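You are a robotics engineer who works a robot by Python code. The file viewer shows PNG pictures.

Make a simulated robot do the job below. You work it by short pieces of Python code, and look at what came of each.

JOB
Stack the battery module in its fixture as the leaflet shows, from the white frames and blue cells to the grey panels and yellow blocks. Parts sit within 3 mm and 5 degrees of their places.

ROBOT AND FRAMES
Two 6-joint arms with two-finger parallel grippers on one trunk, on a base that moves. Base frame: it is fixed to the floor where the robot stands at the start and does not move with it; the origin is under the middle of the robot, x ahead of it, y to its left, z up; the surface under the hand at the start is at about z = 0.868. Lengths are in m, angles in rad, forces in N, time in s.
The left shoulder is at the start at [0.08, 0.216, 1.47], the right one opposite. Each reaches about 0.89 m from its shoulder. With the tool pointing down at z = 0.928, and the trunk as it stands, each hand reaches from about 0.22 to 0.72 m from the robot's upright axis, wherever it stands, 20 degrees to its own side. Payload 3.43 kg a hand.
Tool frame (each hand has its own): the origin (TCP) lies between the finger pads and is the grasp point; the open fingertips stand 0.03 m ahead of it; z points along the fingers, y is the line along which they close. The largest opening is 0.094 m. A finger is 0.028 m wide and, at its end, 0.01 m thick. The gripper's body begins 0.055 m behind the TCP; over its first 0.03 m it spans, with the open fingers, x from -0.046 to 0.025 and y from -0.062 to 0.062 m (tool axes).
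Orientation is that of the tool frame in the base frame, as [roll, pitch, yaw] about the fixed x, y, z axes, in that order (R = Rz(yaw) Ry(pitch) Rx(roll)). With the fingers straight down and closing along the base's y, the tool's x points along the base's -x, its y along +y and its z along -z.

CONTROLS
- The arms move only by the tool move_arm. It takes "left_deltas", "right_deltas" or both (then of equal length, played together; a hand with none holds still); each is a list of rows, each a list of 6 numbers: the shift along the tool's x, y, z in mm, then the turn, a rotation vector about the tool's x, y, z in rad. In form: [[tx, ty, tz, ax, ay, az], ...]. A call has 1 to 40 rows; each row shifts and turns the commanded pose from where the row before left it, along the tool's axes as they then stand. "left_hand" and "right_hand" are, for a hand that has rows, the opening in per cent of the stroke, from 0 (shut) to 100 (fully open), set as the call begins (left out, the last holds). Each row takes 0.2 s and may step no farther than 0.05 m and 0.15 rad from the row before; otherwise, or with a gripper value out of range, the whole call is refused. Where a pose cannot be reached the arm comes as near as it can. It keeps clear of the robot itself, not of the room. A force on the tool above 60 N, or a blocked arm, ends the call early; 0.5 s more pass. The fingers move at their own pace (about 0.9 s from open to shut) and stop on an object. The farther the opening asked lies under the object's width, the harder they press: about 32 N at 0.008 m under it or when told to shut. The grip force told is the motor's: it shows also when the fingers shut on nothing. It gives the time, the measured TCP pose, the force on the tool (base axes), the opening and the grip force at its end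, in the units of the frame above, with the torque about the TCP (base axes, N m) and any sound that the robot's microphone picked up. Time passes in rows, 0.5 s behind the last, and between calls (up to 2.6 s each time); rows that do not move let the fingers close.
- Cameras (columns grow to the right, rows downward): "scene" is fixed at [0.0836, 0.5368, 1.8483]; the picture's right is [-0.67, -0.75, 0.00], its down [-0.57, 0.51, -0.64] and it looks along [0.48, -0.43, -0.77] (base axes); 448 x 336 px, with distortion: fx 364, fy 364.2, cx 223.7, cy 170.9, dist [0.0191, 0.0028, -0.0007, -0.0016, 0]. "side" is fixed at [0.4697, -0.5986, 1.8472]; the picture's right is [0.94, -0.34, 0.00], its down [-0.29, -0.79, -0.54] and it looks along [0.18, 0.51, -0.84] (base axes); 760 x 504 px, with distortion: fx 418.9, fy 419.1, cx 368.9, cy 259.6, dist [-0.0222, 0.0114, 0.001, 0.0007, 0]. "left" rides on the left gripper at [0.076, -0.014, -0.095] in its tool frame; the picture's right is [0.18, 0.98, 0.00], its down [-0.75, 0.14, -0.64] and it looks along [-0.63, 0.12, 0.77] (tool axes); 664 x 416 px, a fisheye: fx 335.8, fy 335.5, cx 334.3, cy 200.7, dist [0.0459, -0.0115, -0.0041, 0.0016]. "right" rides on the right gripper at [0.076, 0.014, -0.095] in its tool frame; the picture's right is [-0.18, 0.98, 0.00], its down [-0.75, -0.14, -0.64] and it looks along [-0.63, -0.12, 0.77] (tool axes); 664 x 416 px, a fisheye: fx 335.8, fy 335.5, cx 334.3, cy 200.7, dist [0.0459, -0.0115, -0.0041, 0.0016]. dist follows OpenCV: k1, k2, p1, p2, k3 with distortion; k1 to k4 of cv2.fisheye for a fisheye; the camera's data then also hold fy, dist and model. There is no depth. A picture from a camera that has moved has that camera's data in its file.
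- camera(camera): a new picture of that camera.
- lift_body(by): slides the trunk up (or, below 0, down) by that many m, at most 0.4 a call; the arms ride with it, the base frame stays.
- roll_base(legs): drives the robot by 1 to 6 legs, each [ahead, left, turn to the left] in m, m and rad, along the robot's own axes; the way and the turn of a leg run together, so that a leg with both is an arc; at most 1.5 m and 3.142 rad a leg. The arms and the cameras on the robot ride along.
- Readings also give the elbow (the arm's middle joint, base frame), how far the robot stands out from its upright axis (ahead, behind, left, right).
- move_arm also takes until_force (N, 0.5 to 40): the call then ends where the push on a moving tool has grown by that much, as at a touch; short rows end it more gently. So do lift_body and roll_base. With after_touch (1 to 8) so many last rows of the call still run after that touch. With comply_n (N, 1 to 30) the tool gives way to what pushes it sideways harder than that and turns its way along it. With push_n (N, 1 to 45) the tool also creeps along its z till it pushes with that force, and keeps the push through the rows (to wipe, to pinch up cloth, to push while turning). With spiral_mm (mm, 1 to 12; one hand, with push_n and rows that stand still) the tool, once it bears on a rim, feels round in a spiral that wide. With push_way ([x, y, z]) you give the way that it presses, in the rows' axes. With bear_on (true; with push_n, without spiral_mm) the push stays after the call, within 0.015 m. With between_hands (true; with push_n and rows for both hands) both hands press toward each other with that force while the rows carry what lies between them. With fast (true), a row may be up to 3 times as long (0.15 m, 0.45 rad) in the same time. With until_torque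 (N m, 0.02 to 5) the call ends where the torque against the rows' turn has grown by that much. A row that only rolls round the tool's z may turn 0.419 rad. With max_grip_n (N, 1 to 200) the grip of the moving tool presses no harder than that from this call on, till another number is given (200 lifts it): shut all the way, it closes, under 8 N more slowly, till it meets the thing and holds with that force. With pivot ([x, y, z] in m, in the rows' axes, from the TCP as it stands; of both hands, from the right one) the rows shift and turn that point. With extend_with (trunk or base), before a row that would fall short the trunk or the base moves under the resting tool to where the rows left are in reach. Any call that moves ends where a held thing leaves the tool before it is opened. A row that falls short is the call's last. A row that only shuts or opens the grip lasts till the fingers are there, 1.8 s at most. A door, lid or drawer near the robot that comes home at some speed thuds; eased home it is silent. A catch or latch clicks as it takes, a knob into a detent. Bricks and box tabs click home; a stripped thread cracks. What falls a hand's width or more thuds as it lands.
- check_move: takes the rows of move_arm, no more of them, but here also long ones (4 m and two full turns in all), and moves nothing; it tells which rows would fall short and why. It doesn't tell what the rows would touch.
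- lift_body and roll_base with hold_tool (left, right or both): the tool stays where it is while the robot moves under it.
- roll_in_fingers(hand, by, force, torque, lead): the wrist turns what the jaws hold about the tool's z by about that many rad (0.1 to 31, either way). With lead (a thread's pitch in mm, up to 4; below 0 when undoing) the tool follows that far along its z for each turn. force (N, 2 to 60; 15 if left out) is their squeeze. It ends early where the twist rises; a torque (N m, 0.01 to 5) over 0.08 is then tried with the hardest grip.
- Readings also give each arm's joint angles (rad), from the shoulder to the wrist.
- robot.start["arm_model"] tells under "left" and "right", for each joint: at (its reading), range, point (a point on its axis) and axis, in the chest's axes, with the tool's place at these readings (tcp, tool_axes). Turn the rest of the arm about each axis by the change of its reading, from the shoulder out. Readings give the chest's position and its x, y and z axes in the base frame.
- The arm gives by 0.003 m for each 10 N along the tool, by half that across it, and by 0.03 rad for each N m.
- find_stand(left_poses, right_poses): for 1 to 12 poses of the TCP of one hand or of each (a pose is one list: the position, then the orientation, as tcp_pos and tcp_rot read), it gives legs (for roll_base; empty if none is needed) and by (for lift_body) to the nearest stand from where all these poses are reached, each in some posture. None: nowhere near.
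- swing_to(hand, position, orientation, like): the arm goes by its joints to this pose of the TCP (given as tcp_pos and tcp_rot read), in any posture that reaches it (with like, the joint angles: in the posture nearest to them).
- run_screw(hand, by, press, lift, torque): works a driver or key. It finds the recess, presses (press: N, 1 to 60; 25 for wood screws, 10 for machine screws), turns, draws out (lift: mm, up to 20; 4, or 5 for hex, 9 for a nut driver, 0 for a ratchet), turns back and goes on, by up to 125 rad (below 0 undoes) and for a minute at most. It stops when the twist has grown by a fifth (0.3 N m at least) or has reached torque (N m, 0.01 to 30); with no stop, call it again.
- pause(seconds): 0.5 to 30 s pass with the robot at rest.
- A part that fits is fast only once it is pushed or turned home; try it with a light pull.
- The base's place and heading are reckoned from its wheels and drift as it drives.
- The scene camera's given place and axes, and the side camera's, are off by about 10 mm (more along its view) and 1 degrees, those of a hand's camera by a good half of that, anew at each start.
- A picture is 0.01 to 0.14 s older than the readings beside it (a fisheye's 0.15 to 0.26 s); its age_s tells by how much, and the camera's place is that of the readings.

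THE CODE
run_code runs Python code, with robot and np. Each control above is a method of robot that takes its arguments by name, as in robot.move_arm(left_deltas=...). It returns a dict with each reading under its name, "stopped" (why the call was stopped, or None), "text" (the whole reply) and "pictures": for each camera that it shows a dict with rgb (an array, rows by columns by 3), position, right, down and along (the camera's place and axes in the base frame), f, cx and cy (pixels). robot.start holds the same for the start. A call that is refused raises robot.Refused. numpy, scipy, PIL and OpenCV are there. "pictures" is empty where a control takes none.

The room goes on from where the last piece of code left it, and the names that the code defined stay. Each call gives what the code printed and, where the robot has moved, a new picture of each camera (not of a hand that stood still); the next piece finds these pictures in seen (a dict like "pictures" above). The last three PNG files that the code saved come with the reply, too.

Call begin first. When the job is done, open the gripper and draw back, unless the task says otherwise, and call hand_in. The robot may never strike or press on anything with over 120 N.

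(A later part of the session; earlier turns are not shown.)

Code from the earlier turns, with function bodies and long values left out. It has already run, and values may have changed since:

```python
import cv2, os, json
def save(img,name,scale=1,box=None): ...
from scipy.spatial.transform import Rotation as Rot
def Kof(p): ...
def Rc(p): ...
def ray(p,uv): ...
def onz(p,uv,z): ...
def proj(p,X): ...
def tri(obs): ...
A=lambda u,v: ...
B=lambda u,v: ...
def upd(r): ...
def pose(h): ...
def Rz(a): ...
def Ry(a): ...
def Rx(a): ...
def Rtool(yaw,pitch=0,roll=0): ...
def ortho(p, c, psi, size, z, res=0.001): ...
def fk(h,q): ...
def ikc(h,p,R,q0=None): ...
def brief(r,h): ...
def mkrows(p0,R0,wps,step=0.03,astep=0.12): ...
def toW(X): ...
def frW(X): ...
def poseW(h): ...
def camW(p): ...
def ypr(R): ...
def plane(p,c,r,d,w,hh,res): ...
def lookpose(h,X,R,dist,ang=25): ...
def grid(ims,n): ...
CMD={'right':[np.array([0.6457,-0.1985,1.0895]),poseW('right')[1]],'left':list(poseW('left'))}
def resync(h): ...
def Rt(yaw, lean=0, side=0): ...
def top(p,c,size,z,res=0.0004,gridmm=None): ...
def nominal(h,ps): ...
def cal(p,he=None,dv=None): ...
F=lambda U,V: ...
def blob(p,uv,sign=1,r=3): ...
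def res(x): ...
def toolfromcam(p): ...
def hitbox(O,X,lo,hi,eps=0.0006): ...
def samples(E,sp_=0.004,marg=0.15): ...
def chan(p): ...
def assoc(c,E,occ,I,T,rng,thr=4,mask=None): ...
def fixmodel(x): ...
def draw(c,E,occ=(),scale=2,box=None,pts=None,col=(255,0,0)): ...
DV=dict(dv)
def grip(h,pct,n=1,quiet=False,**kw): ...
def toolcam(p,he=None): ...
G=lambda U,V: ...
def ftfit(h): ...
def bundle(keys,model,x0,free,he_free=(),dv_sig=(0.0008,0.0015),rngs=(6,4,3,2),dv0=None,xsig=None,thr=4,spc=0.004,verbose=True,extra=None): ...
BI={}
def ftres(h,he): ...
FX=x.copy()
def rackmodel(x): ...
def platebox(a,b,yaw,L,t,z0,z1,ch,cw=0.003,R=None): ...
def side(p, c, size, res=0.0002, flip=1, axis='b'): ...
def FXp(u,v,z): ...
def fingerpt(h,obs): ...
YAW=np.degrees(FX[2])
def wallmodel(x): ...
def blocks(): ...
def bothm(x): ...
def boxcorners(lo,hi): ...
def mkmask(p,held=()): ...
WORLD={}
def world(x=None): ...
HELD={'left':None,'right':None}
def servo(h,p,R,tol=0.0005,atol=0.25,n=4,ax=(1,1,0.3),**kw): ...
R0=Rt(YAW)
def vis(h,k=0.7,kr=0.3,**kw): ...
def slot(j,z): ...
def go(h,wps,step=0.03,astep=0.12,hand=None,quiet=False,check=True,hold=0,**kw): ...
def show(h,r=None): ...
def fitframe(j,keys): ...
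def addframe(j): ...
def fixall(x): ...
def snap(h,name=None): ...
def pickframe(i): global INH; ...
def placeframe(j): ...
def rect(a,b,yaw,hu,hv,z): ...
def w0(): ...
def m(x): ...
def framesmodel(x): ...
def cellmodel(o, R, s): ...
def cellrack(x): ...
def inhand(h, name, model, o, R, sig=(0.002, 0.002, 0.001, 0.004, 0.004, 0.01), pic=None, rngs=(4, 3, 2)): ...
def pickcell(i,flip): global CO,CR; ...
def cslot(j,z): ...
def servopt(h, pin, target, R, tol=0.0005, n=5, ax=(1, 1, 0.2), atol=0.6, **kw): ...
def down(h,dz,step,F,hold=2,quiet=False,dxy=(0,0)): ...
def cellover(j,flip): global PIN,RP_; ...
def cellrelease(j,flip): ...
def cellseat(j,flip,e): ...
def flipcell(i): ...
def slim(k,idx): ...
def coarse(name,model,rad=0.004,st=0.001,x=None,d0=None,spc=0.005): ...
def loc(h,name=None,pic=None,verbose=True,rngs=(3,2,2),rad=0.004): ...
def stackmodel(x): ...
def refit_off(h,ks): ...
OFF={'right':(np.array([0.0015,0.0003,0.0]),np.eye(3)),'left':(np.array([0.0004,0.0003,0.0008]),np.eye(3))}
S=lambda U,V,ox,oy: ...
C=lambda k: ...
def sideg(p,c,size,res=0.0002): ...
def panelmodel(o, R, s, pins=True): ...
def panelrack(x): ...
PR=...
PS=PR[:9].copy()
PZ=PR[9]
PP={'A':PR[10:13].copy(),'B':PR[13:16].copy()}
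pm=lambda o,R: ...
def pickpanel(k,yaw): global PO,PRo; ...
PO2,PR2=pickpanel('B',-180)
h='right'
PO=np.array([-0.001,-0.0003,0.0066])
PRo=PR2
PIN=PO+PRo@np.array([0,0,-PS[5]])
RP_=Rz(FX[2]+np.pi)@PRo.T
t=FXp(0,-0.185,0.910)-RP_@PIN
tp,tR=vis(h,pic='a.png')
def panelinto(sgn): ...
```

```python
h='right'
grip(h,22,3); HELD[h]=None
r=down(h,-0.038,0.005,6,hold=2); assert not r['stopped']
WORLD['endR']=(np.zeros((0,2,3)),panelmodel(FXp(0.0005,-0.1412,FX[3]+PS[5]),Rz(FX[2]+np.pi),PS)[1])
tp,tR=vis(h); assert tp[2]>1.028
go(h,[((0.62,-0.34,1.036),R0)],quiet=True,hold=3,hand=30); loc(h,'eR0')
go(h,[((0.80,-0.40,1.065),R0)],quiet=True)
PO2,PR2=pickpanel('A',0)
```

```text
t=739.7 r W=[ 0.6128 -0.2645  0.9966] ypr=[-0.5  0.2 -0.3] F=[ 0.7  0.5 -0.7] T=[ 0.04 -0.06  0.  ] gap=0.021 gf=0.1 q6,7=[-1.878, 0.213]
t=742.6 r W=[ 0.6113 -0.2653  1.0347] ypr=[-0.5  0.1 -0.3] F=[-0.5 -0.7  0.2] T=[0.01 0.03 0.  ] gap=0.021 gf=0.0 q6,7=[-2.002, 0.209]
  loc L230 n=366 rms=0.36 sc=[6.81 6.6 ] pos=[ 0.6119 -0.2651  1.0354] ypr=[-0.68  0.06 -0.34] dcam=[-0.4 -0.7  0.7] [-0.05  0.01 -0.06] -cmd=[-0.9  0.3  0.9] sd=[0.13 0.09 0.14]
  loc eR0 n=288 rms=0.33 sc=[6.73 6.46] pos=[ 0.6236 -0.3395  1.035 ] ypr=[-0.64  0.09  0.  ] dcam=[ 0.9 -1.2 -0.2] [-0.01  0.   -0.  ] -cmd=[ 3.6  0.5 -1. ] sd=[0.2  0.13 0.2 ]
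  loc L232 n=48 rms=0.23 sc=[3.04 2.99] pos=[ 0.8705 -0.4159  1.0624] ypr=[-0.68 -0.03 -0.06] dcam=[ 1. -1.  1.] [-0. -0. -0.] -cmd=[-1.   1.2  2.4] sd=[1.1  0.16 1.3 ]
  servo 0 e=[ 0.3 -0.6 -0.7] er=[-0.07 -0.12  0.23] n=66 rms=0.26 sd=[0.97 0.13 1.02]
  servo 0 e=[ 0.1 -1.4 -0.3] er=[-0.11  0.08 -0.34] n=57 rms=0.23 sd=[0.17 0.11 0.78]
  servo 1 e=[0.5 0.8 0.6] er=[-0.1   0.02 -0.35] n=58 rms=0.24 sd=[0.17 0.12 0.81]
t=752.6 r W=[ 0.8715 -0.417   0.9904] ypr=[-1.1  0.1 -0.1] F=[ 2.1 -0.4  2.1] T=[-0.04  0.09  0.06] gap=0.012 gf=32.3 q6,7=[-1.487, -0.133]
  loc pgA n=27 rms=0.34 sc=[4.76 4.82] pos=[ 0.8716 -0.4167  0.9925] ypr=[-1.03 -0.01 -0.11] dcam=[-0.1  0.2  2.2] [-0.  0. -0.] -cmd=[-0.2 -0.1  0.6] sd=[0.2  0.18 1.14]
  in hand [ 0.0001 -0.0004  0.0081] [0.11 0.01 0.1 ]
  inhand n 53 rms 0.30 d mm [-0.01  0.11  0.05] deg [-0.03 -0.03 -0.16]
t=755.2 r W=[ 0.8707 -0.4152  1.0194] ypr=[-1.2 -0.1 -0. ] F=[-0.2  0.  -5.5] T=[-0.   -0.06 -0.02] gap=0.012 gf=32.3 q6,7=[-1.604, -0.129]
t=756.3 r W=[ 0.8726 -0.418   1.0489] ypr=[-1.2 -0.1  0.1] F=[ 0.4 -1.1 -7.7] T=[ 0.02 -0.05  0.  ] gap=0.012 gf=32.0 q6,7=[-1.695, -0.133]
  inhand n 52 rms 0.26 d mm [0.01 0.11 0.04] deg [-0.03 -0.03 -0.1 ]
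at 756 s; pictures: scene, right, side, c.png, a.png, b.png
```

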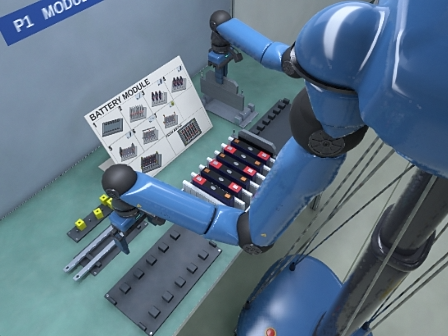

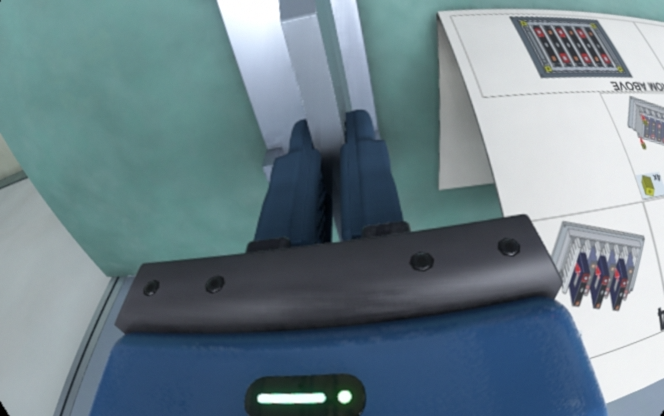

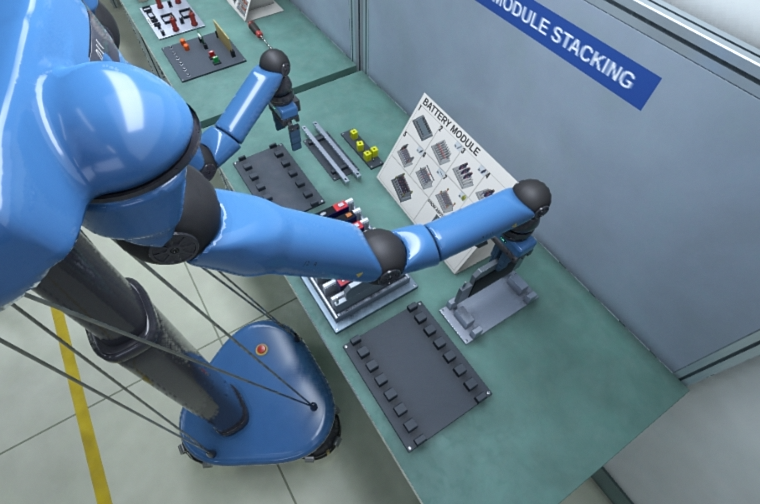

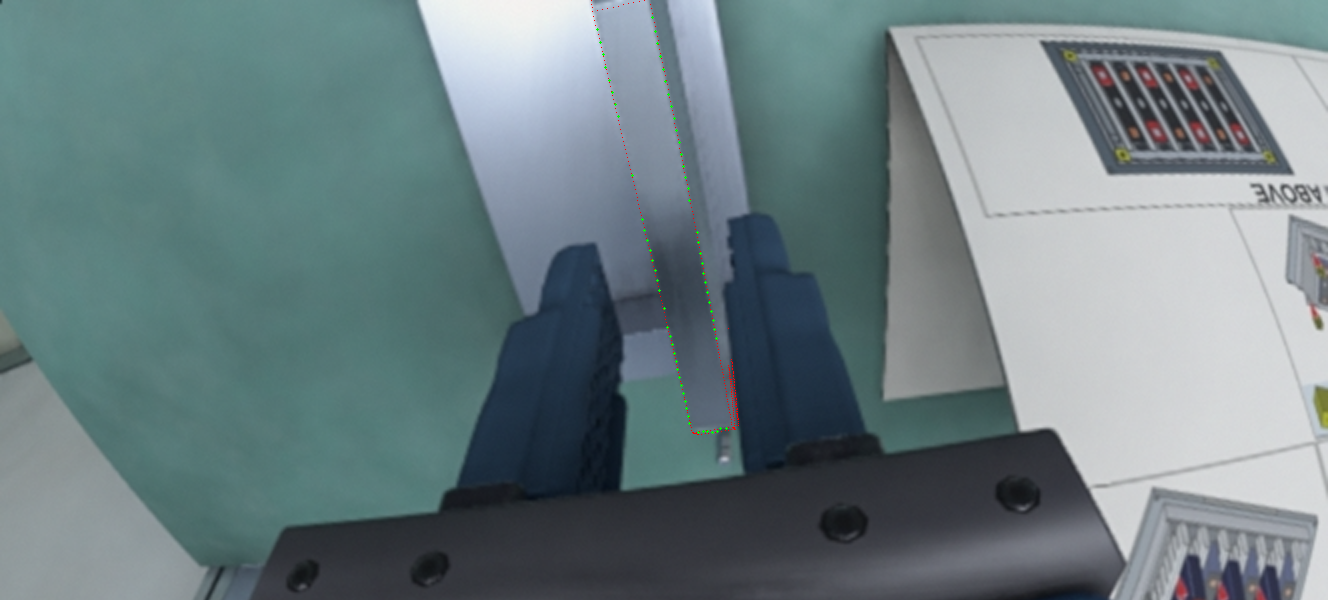

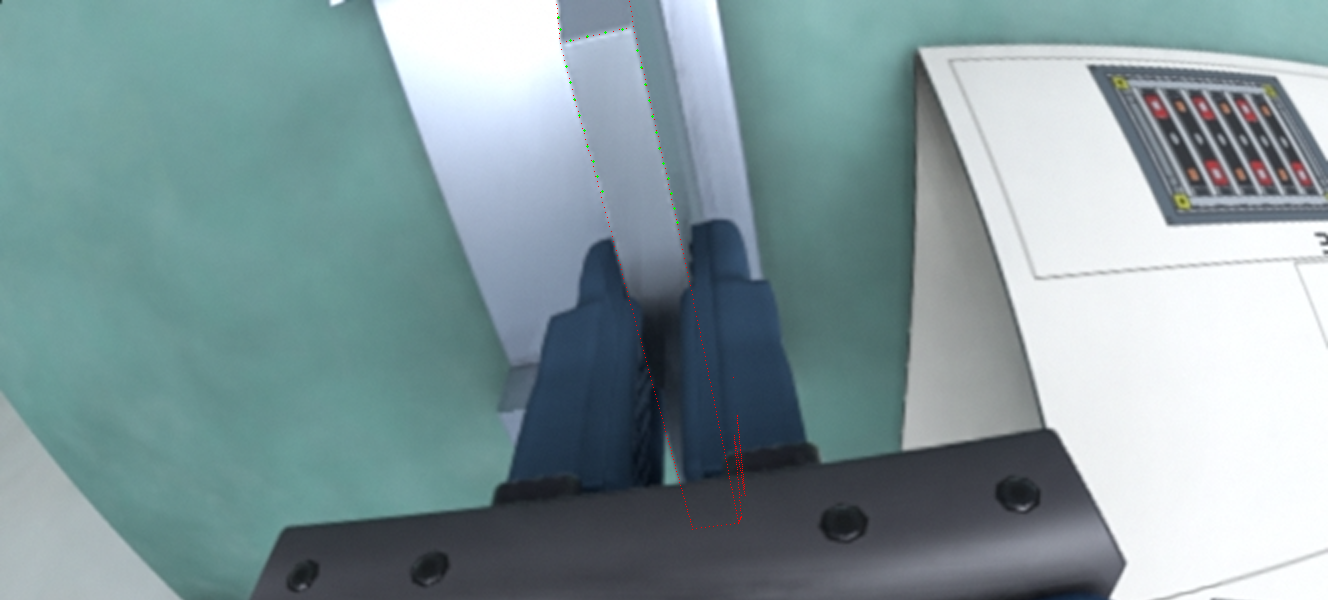

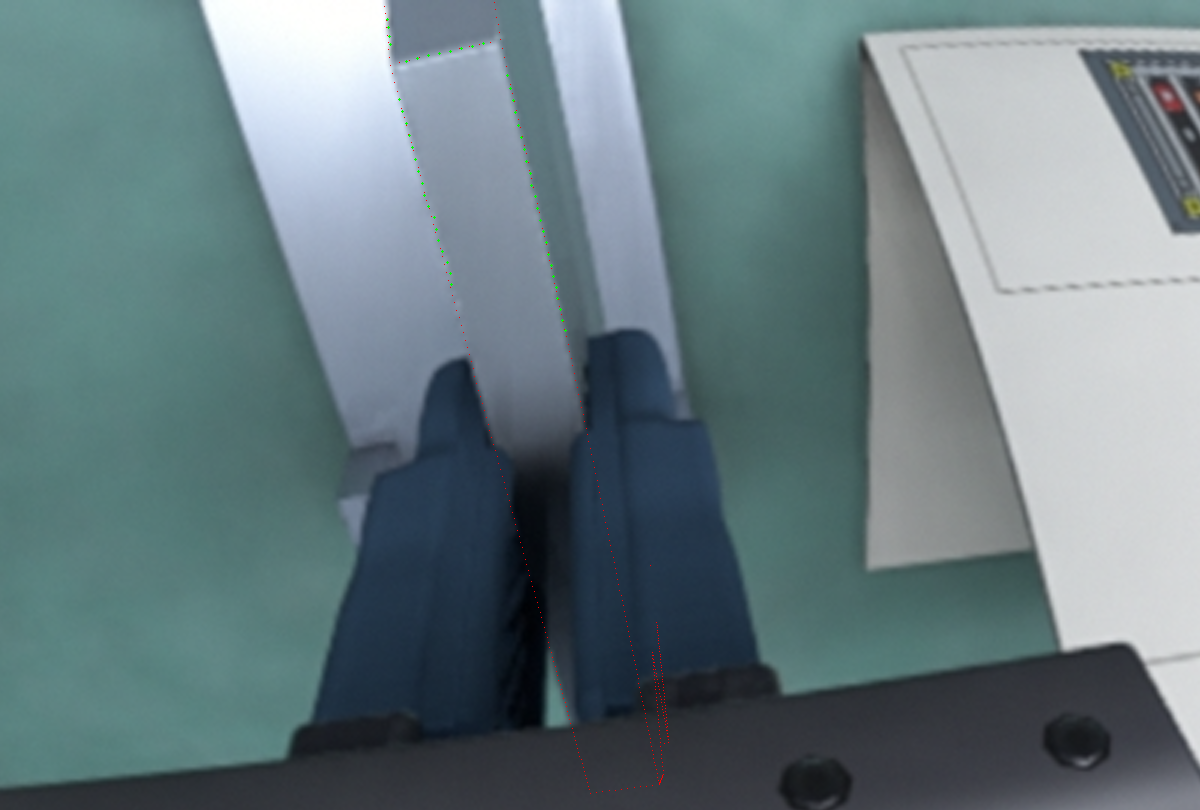

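```python
h='right'
PO=np.array([0.0001,-0.0003,0.0075]); PRo=PR2; PIN=PO+PRo@np.array([0,0,-PS[5]]); print(PIN)
go(h,[((0.872,-0.417,1.135),None)],step=0.02,hold=4)
go('left',[((0.66,0.40,1.05),Rt(0))],quiet=True,hold=4)
r=upd(robot.roll_base(legs=[[-0.14,0,0]])); print(r['stopped'],r['robot x, y, heading'],toW(r['chest position']))
upd(robot.pause(seconds=2)); resync('left'); resync('right'); show('right')
RP_=Rz(FX[2])@PRo.T; print(np.degrees(ypr(RP_)))
go(h,[((0.73,-0.27,1.137),RP_),((0.70,-0.12,1.137),RP_),((0.62,0.06,1.137),RP_)],step=0.02,hold=4)
OFF['right']=(np.zeros(3),np.eye(3))
tp,tR=vis(h,rad=0.008,pic='a.png')
inhand(h,BI['last'],pm,PO,PRo)
```

```text
[ 0.     -0.      0.1241]
t=758.2 r W=[ 0.8711 -0.4153  1.1338] ypr=[-1.2 -0.1  0.1] F=[-0.5 -0.1 -6.9] T=[ 0.   -0.03 -0.02] gap=0.012 gf=31.7 q6,7=[-1.93, -0.129]
None [0.0981, -0.095, 0.211] [ 0.0763 -0.1131  1.5043]
t=765.1 r W=[ 0.734  -0.4154  1.1327] ypr=[-1.2 -0.1  0.1] F=[ 0.2 -0.4 -6.5] T=[ 0.01 -0.    0.03] gap=0.012 gf=31.6 q6,7=[-1.929, -0.131]
[-1.1285 -0.0391 -0.1359]
t=771.2 r W=[0.6199 0.0606 1.1359] ypr=[-1.2 -0.1 -0. ] F=[-0.8  0.7 -6.6] T=[ 0.   -0.03 -0.02] gap=0.012 gf=31.8 q6,7=[-1.871, 0.721]
  loc L237 n=703 rms=0.39 sc=[7.31 7.22] pos=[0.6183 0.061  1.1366] ypr=[-1.15 -0.05 -0.01] dcam=[-0.1  0.7  1.5] [ 0.02 -0.01 -0.01] -cmd=[-1.7  1.  -0.4] sd=[0.2  0.16 0.26]
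  inhand n 56 rms 0.37 d mm [-0.33 -0.26  0.1 ] deg [-0.05 -0.06  0.4 ]
at 771 s; pictures: scene, right, left, side, a.png
```

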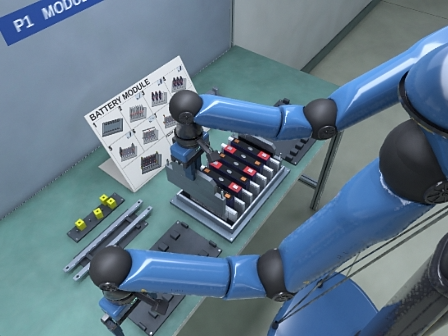

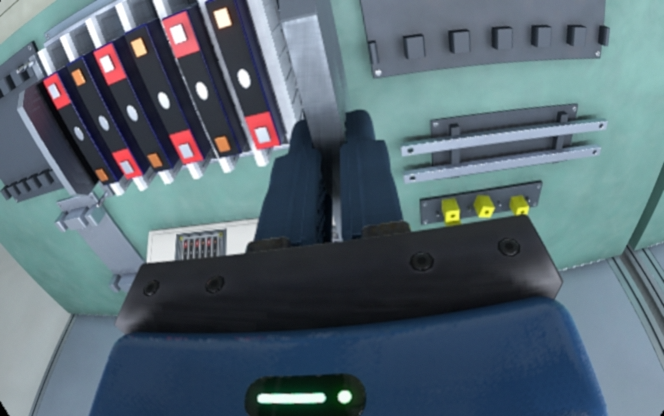

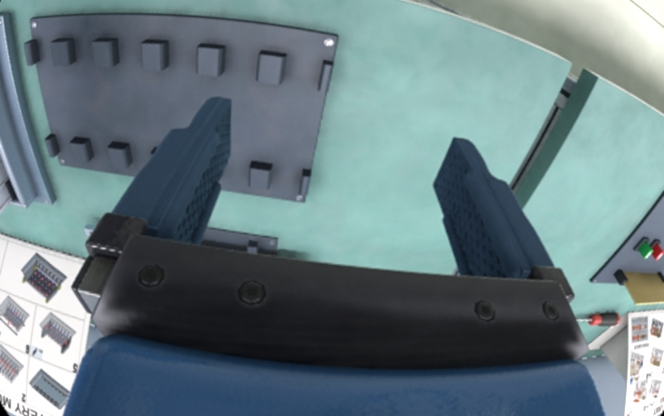

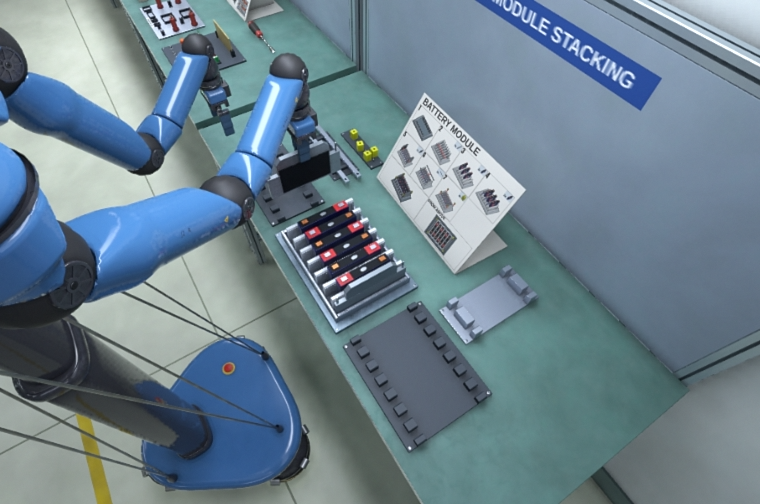

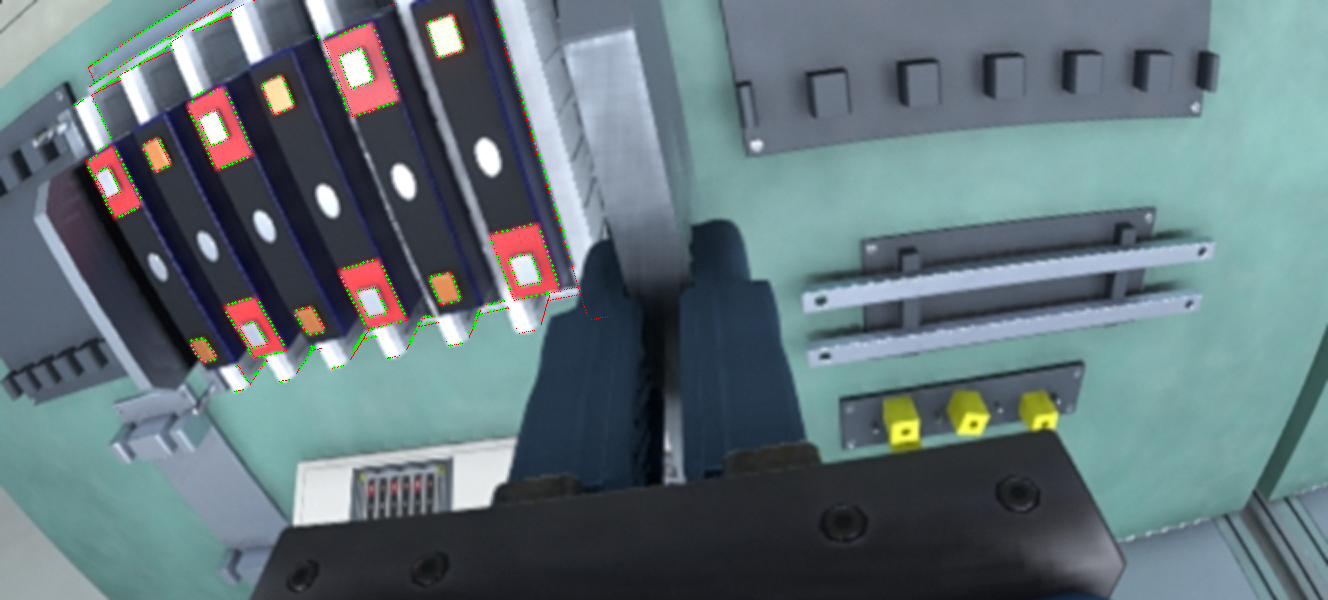

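```python
h='right'
PO=np.array([-0.0001,-0.0003,0.0075]); PIN=PO+PRo@np.array([0,0,-PS[5]]); RP_=Rt(YAW+0.0)
go(h,[(FXp(0,0.175,0.911)-RP_@PIN,RP_)],step=0.015,hold=3,until_force=8)
vis(h)
panelinto(1)
```

```text
t=776.0 r W=[0.6206 0.0479 1.0345] ypr=[-1.2 -0.1 -0. ] F=[ 0.1  0.1 -6.4] T=[-0.   -0.01  0.  ] gap=0.012 gf=31.8 q6,7=[-1.6, 0.707]
  loc L238 n=575 rms=0.44 sc=[7.   6.75] pos=[0.618  0.0498 1.036 ] ypr=[-1.14 -0.06 -0.02] dcam=[-0.6  0.4  1.9] [ 0.02 -0.04  0.02] -cmd=[-0.8 -0.8  0.9] sd=[0.14 0.12 0.19]
t=778.2 r W=[0.6191 0.0175 1.031 ] ypr=[-0.6 -0.1 -0.1] F=[-0.3 -0.6 -6.3] T=[ 0.   -0.04  0.01] gap=0.012 gf=31.8 q6,7=[-1.656, 0.658]
  pt 0 e=[-1.1  2.4  2.1] er=[-0.01  0.12  0.28] n=564 rms=0.39 sd=[0.13 0.09 0.12] F=[-0.3 -0.6 -6.3]
  pt 1 e=[-0.2  0.4  0.4] er=[0.03 0.11 0.33] n=555 rms=0.37 sd=[0.12 0.09 0.11] F=[-0.  -0.2 -6.8]
t=782.7 r W=[0.6192 0.0176 1.0144] ypr=[-0.6 -0.1 -0.1] F=[ 0.8 -0.2 -6.5] T=[-0.05 -0.03 -0.04] gap=0.012 gf=31.9 q6,7=[-1.602, 0.653]
t=784.3 r W=[0.6203 0.0164 1.0005] ypr=[-0.6 -0.1 -0.1] F=[-0.4  0.4 -7.2] T=[0.04 0.   0.02] gap=0.012 gf=32.0 q6,7=[-1.553, 0.653]
  pt 0 e=[ 0.5  0.7 -1.4] er=[-0.08  0.09  0.25] n=424 rms=0.35 sd=[0.11 0.08 0.1 ] F=[-0.4  0.4 -7.2]
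t=786.8 r W=[0.6199 0.0171 0.9968] ypr=[-0.6  0.1 -0.2] F=[ 0.4 -0.2 -3.9] T=[-0.01 -0.03  0.04] gap=0.012 gf=32.1 q6,7=[-1.539, 0.654] STOP: stopped in row 10 (right hand): touch
  seat e [-0.   0.6 -0.2] ang [-0.15  0.02  0.27]
at 787 s; pictures: scene, right, side, a.png
```

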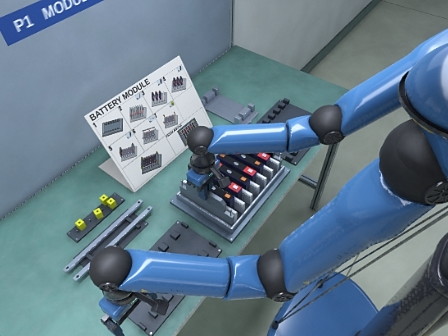

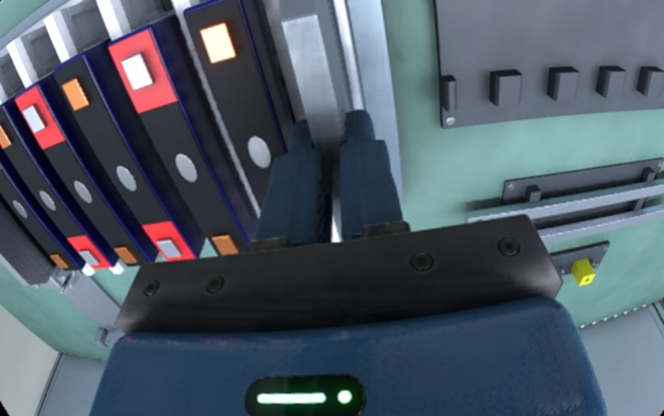

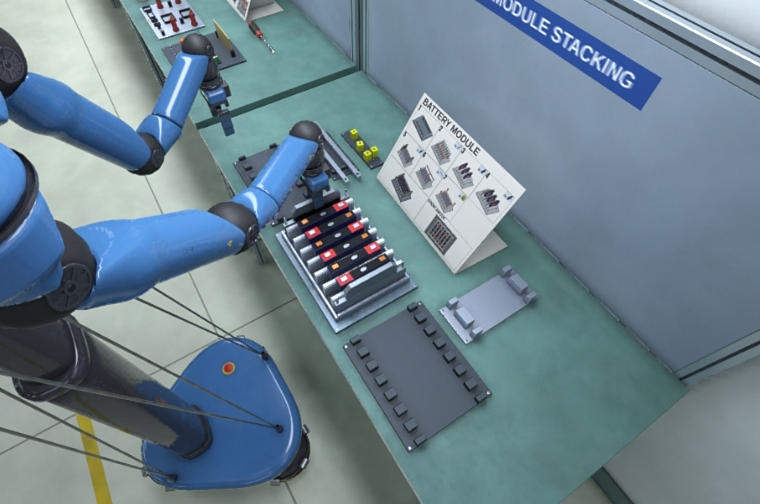

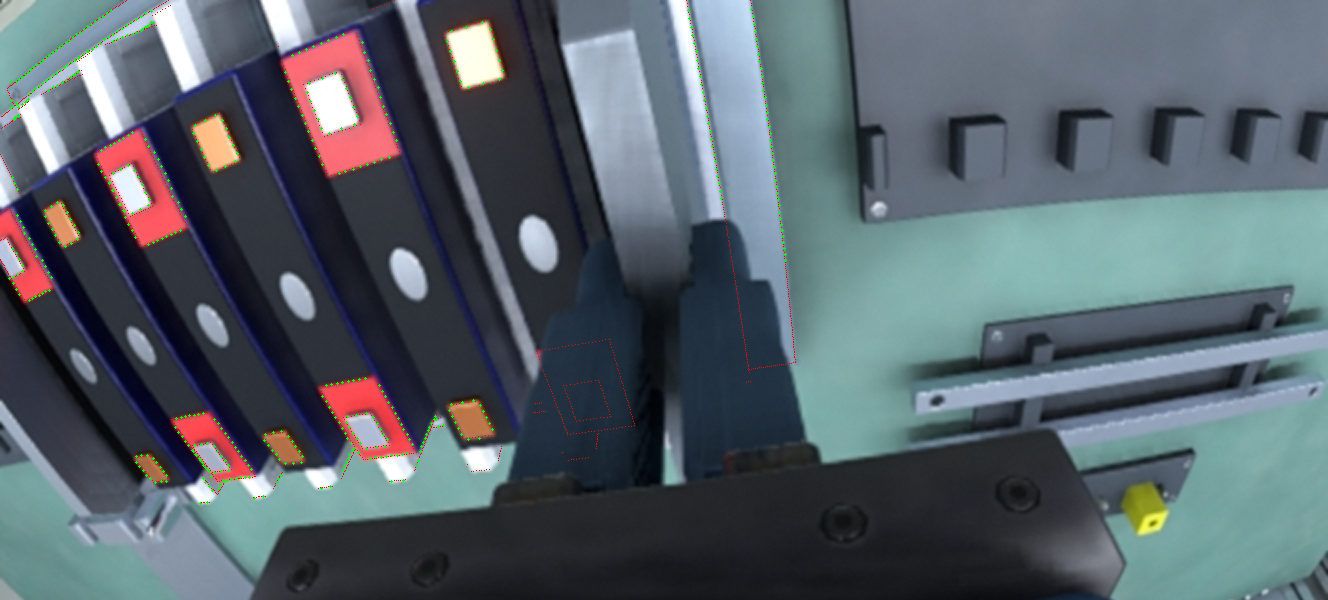

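```python
h='right'
grip(h,22,3); HELD[h]=None
r=down(h,-0.038,0.005,6,hold=2); assert not r['stopped']
WORLD['endL']=(np.zeros((0,2,3)),panelmodel(FXp(0.0,0.1412,FX[3]+PS[5]),Rz(FX[2]),PS)[1])
go(h,[((0.62,0.017,1.05),R0)],quiet=True)
views=[((0.52,0.0,1.04),Rt(0)),((0.52,-0.12,1.04),Rt(0)),((0.52,-0.26,1.035),Rt(0)),((0.53,-0.30,1.035),Rt(90)),((0.70,-0.29,1.04),Rt(90)),((0.71,-0.27,1.04),Rt(170)),((0.70,-0.02,1.05),Rt(170)),((0.69,-0.03,1.05),Rt(90)),((0.54,-0.02,1.04),Rt(90)),((0.62,-0.12,1.08),Rt(0)),((0.70,-0.21,1.04),Rt(-90)),((0.54,-0.21,1.035),Rt(-90)),((0.60,-0.3,1.05),Rt(0))]
ek=[]
for i,(p,R) in enumerate(views):
    try: go(h,[(p,R)],hold=4,quiet=True,hand=100)
    except RuntimeError: continue
    loc(h,'en%d'%i,verbose=False); ek.append('en%d'%i)
def endpose(sgn,d): return FXp(0,sgn*0.1412,FX[3])+d[:3]+Rz(FX[2]+d[3])@Rx(d[4])@np.array([0,0,PS[5]]),Rz(FX[2]+d[3])@Rx(d[4])@Rz(0 if sgn>0 else np.pi)
del WORLD['endL'],WORLD['endR']
def endmodel(x):
    E,occ=world(); E=[E]
    for i,sgn in enumerate((1,-1)):
        e,o=panelmodel(*endpose(sgn,x[5*i:5*i+5]),PS); E.append(e); occ=occ+o
    return np.concatenate(E),occ
EN,_,dv,_=bundle(ek,endmodel,np.zeros(10),range(10),rngs=(5,4,3,2,2),dv0=DV,dv_sig=(0.002,0.001),xsig=[.002,.0005,.002,.01,.03]*2,thr=3,spc=0.003,verbose=False)
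print(BI['rms'],np.c_[EN.reshape(2,5)[:,:3]*1000,np.degrees(EN.reshape(2,5)[:,3:])].round(2)); DV.update(dv)
for i,(n,sgn) in enumerate((('endL',1),('endR',-1))): WORLD[n]=panelmodel(*endpose(sgn,EN[5*i:5*i+5]),PS)
E,occ=world()
save(grid([draw(C(k),E,occ,1.5,None)[:400] for k in ek[:6]],2),'a.png')
save(grid([draw(C(k),E,occ,1.5,None)[:400] for k in ek[6:12]],2),'b.png')
```

```text
t=788.5 r W=[0.6201 0.0166 0.9964] ypr=[-0.6  0.1 -0.1] F=[ 0.  -0.7 -0.2] T=[ 0.01 -0.   -0.04] gap=0.0205 gf=0.1 q6,7=[-1.536, 0.653]
t=790.7 r W=[0.6192 0.0148 1.0345] ypr=[-0.6 -0.1 -0.1] F=[ 0.7  0.7 -0.2] T=[ 0.03  0.03 -0.02] gap=0.0205 gf=0.0 q6,7=[-1.665, 0.653]
0.3586647276491564 [[-0.66  0.26  0.79  0.22 -0.01]
 [ 0.14 -0.33  0.49  0.11  0.05]]
at 827 s; pictures: scene, right, side, a.png, b.png
```

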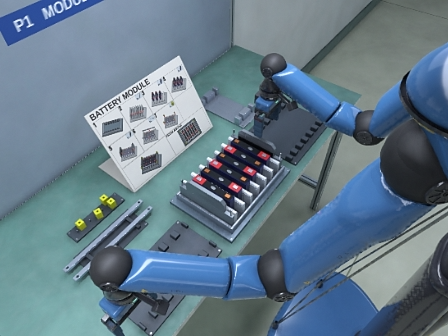

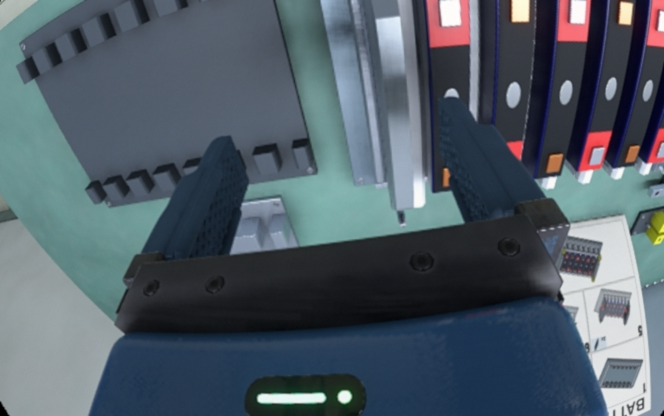

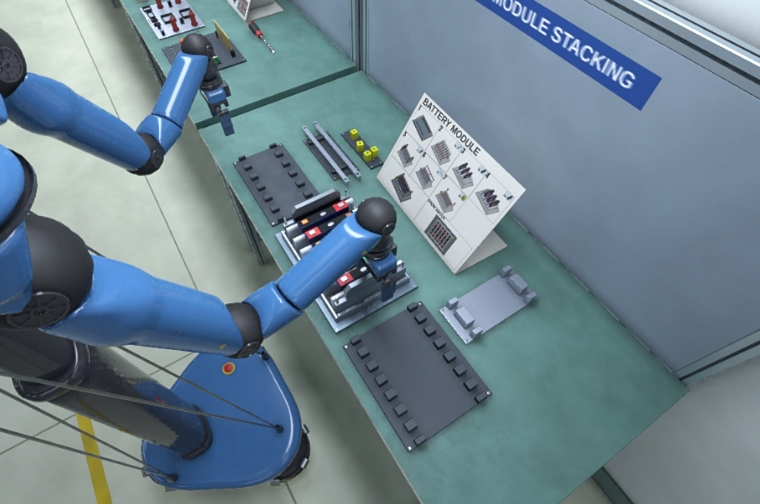

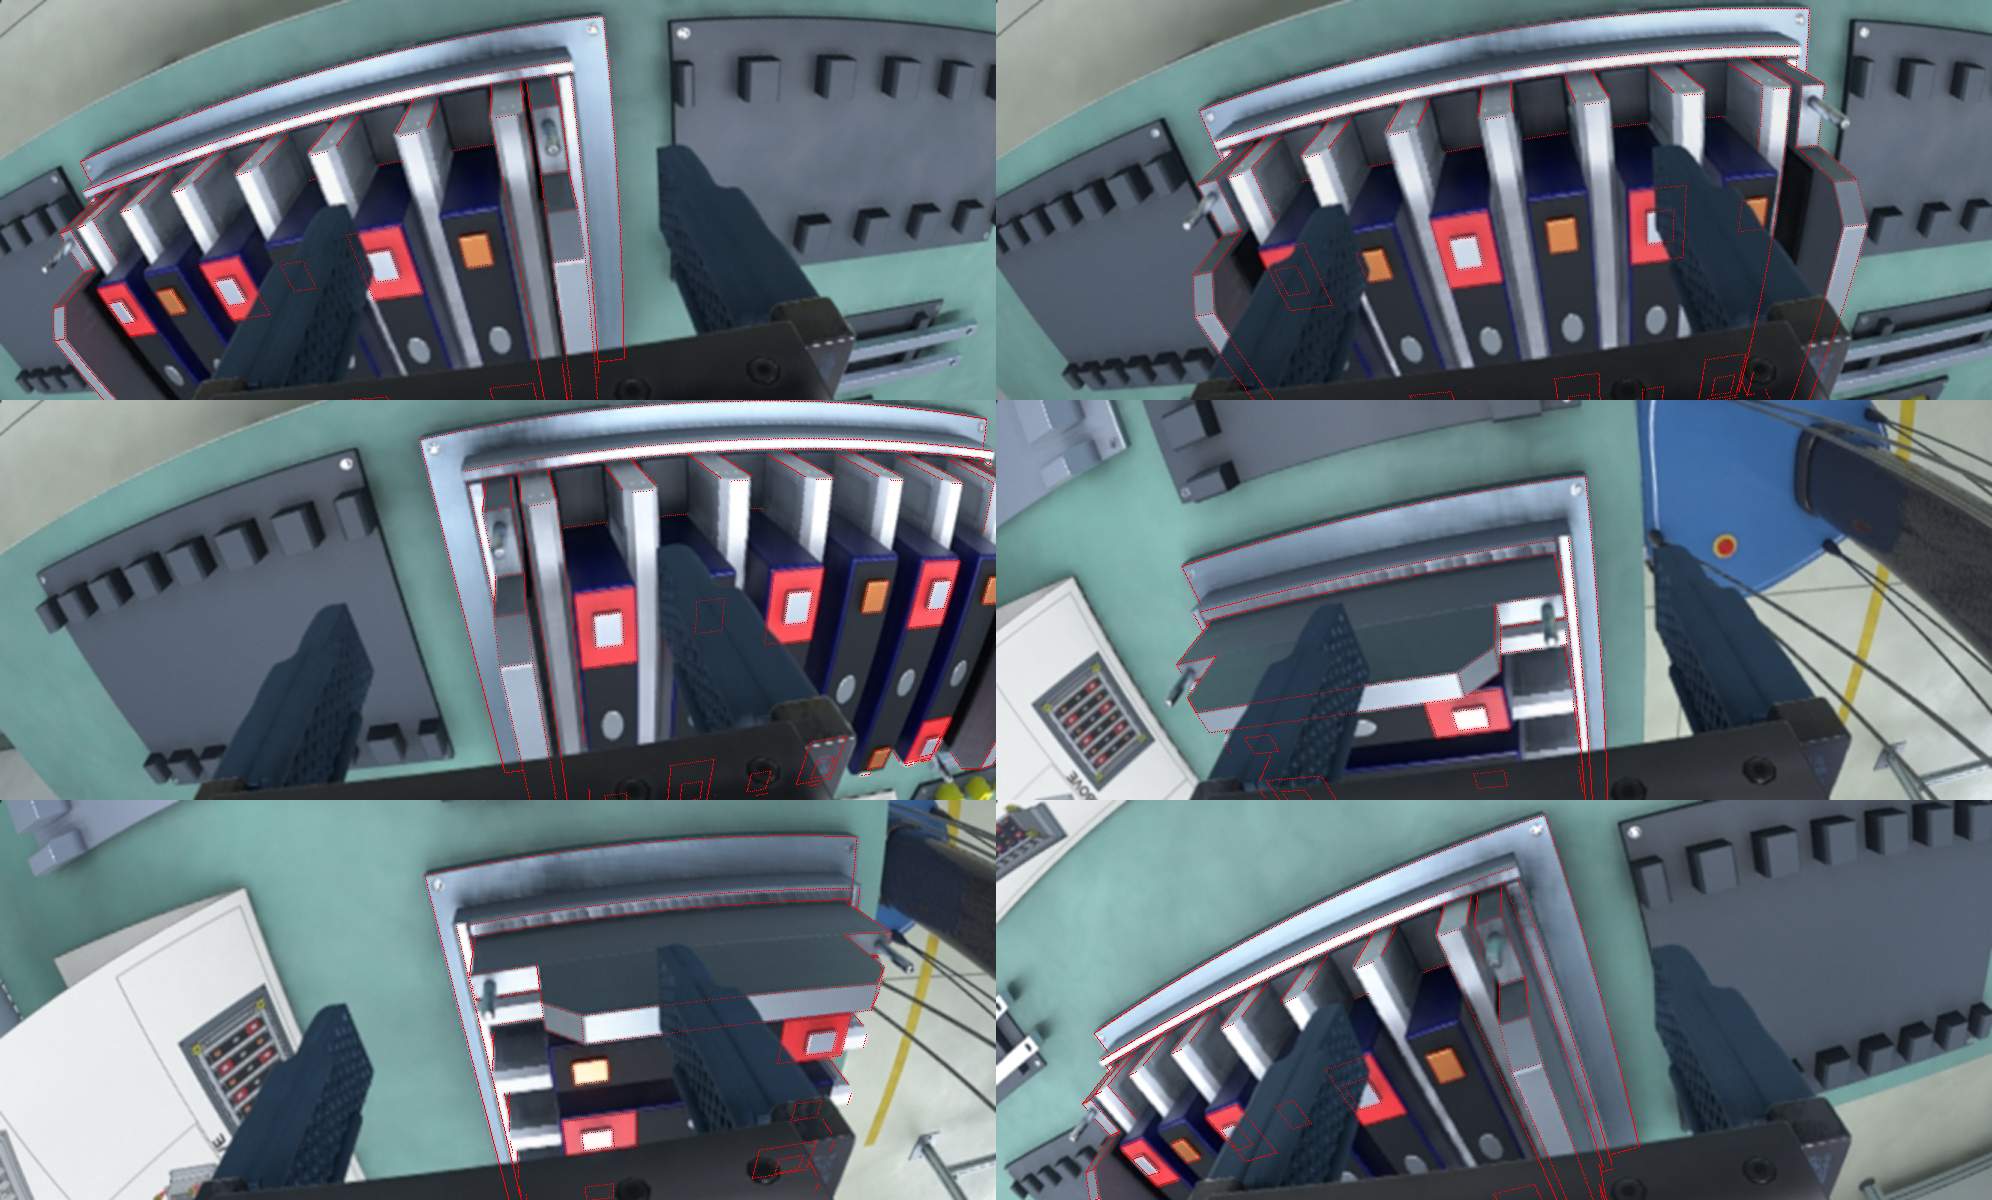

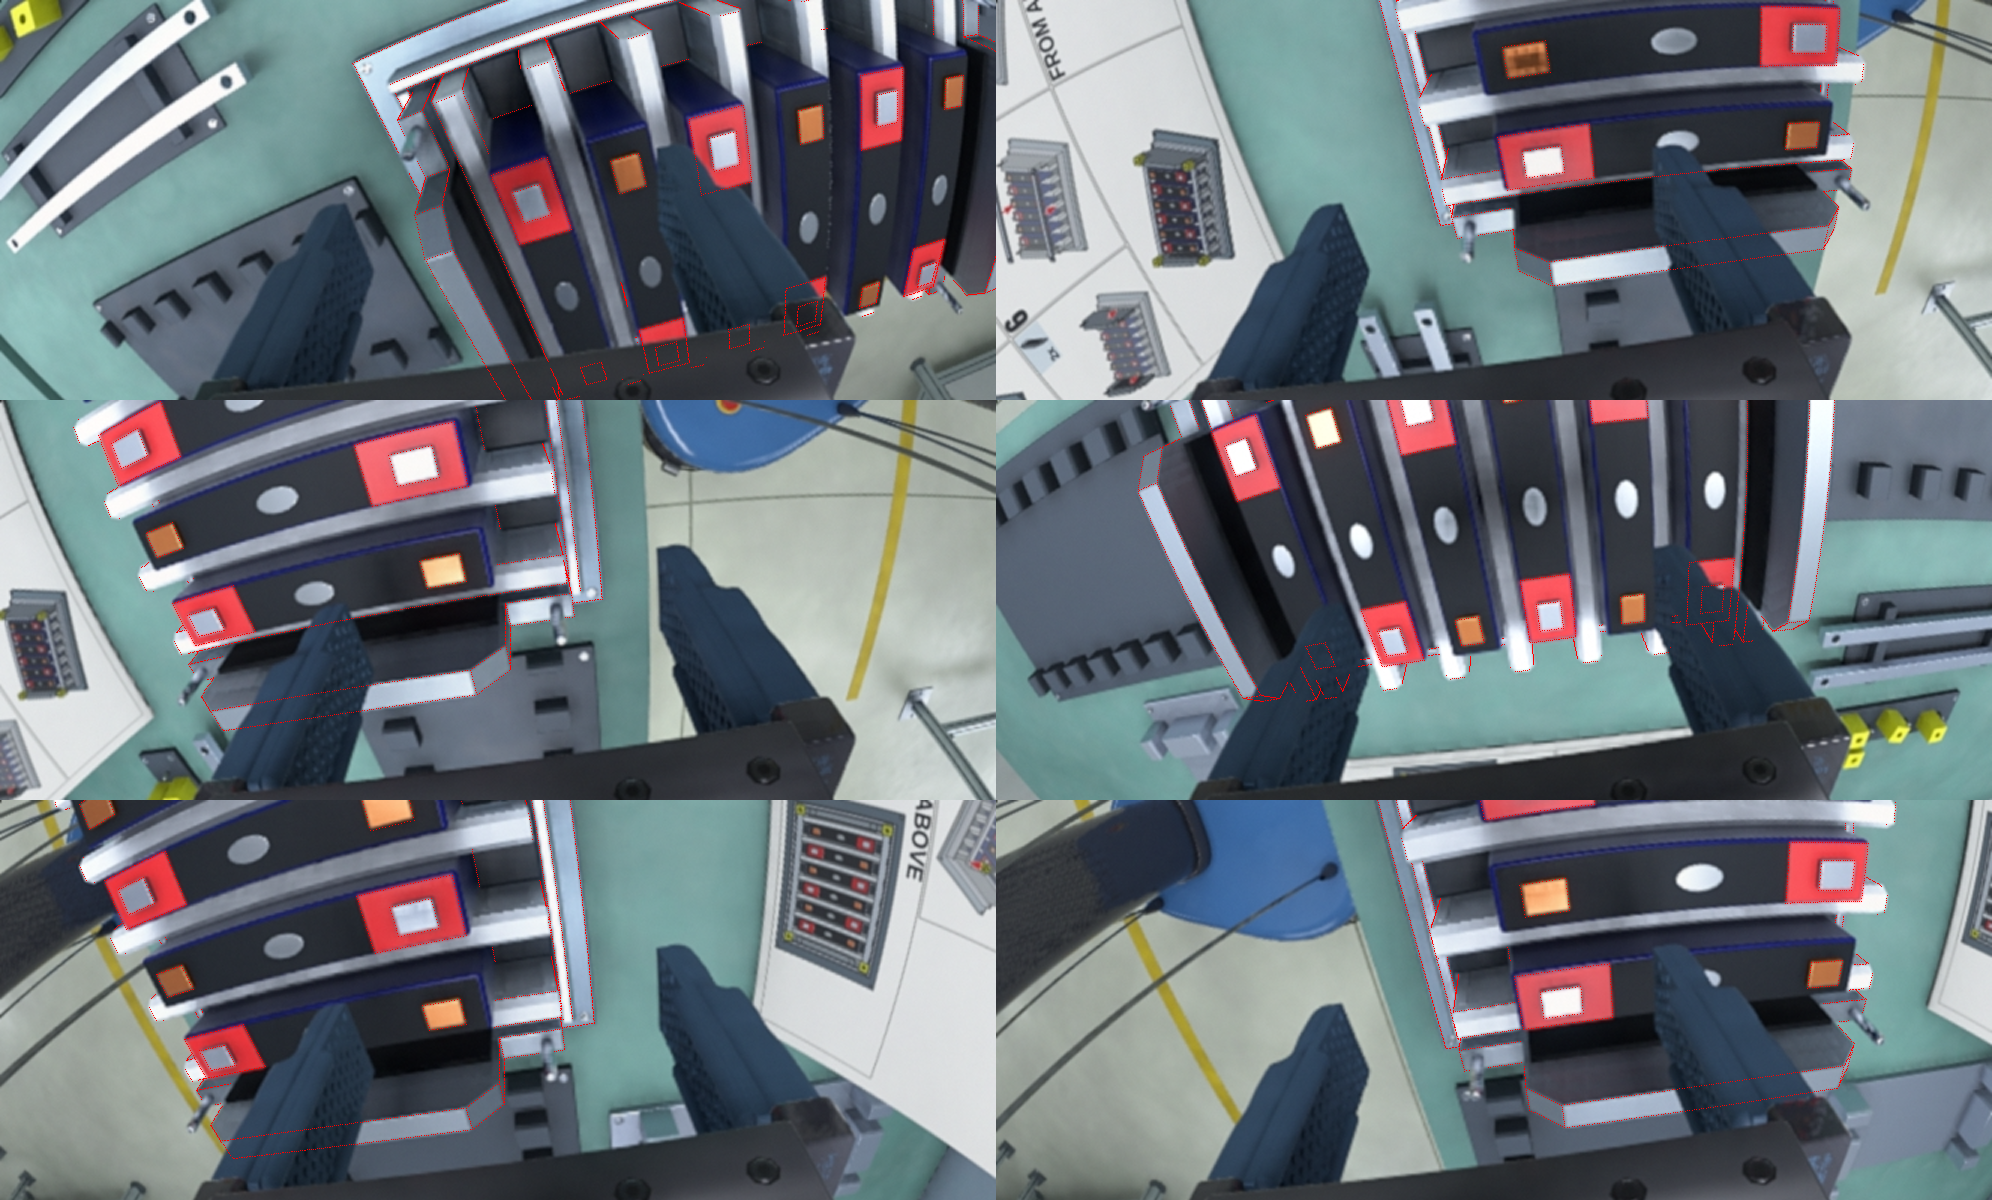

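```python
def pinpos(sgn,su,pu=0.0955):
    i=0 if sgn>0 else 1; o,R=endpose(sgn,EN[5*i:5*i+5]); return o+R@np.array([su*sgn*pu,0,-PS[2]])
def pinview(k,X,res=0.0001,w=0.02,hh=0.05,zc=0.018):
    c=C(k); d=X-c['position']; d[2]=0; d/=np.linalg.norm(d); r=np.array([d[1],-d[0],0])
    im=plane(c,X+[0,0,zc],r,(0,0,-1),w,hh,res); im=(255*(im/255.)**0.7).astype(np.uint8); H,Wd=im.shape[:2]
    im[::6,Wd//2]=(255,0,0); im[::6,Wd//2-30]=(255,255,0); im[::6,Wd//2+30]=(255,255,0)
    for z in range(0,45,10): v=int(H/2-(z/1000-zc)/res); cv2.line(im,(0,v),(15,v),(255,0,0),1); cv2.putText(im,str(z),(16,v+4),0,0.4,(255,0,0),1)
    cv2.putText(im,k+' %d'%np.degrees(np.arctan2(r[1],r[0])),(60,15),0,0.5,(255,255,0),1); return im
rows=[]
for sgn,su,ks in [(1,-1,['en0','en1','en8','en7']),(1,1,['en6','en7','en8','en5']),(-1,-1,['en1','en3','en4','en10','en11']),(-1,1,['en3','en4','en10','en11','en12'])]:
    X=pinpos(sgn,su); print(sgn,su,X); rows+=[pinview(k,X) for k in ks]
save(grid(rows,9),'a.png')
```

```text
1 -1 [0.5222 0.0183 0.9428]
1 1 [0.7132 0.0159 0.9428]
-1 -1 [ 0.5185 -0.2646  0.9425]
-1 1 [ 0.7095 -0.2673  0.9425]
at 827 s; pictures: a.png
```

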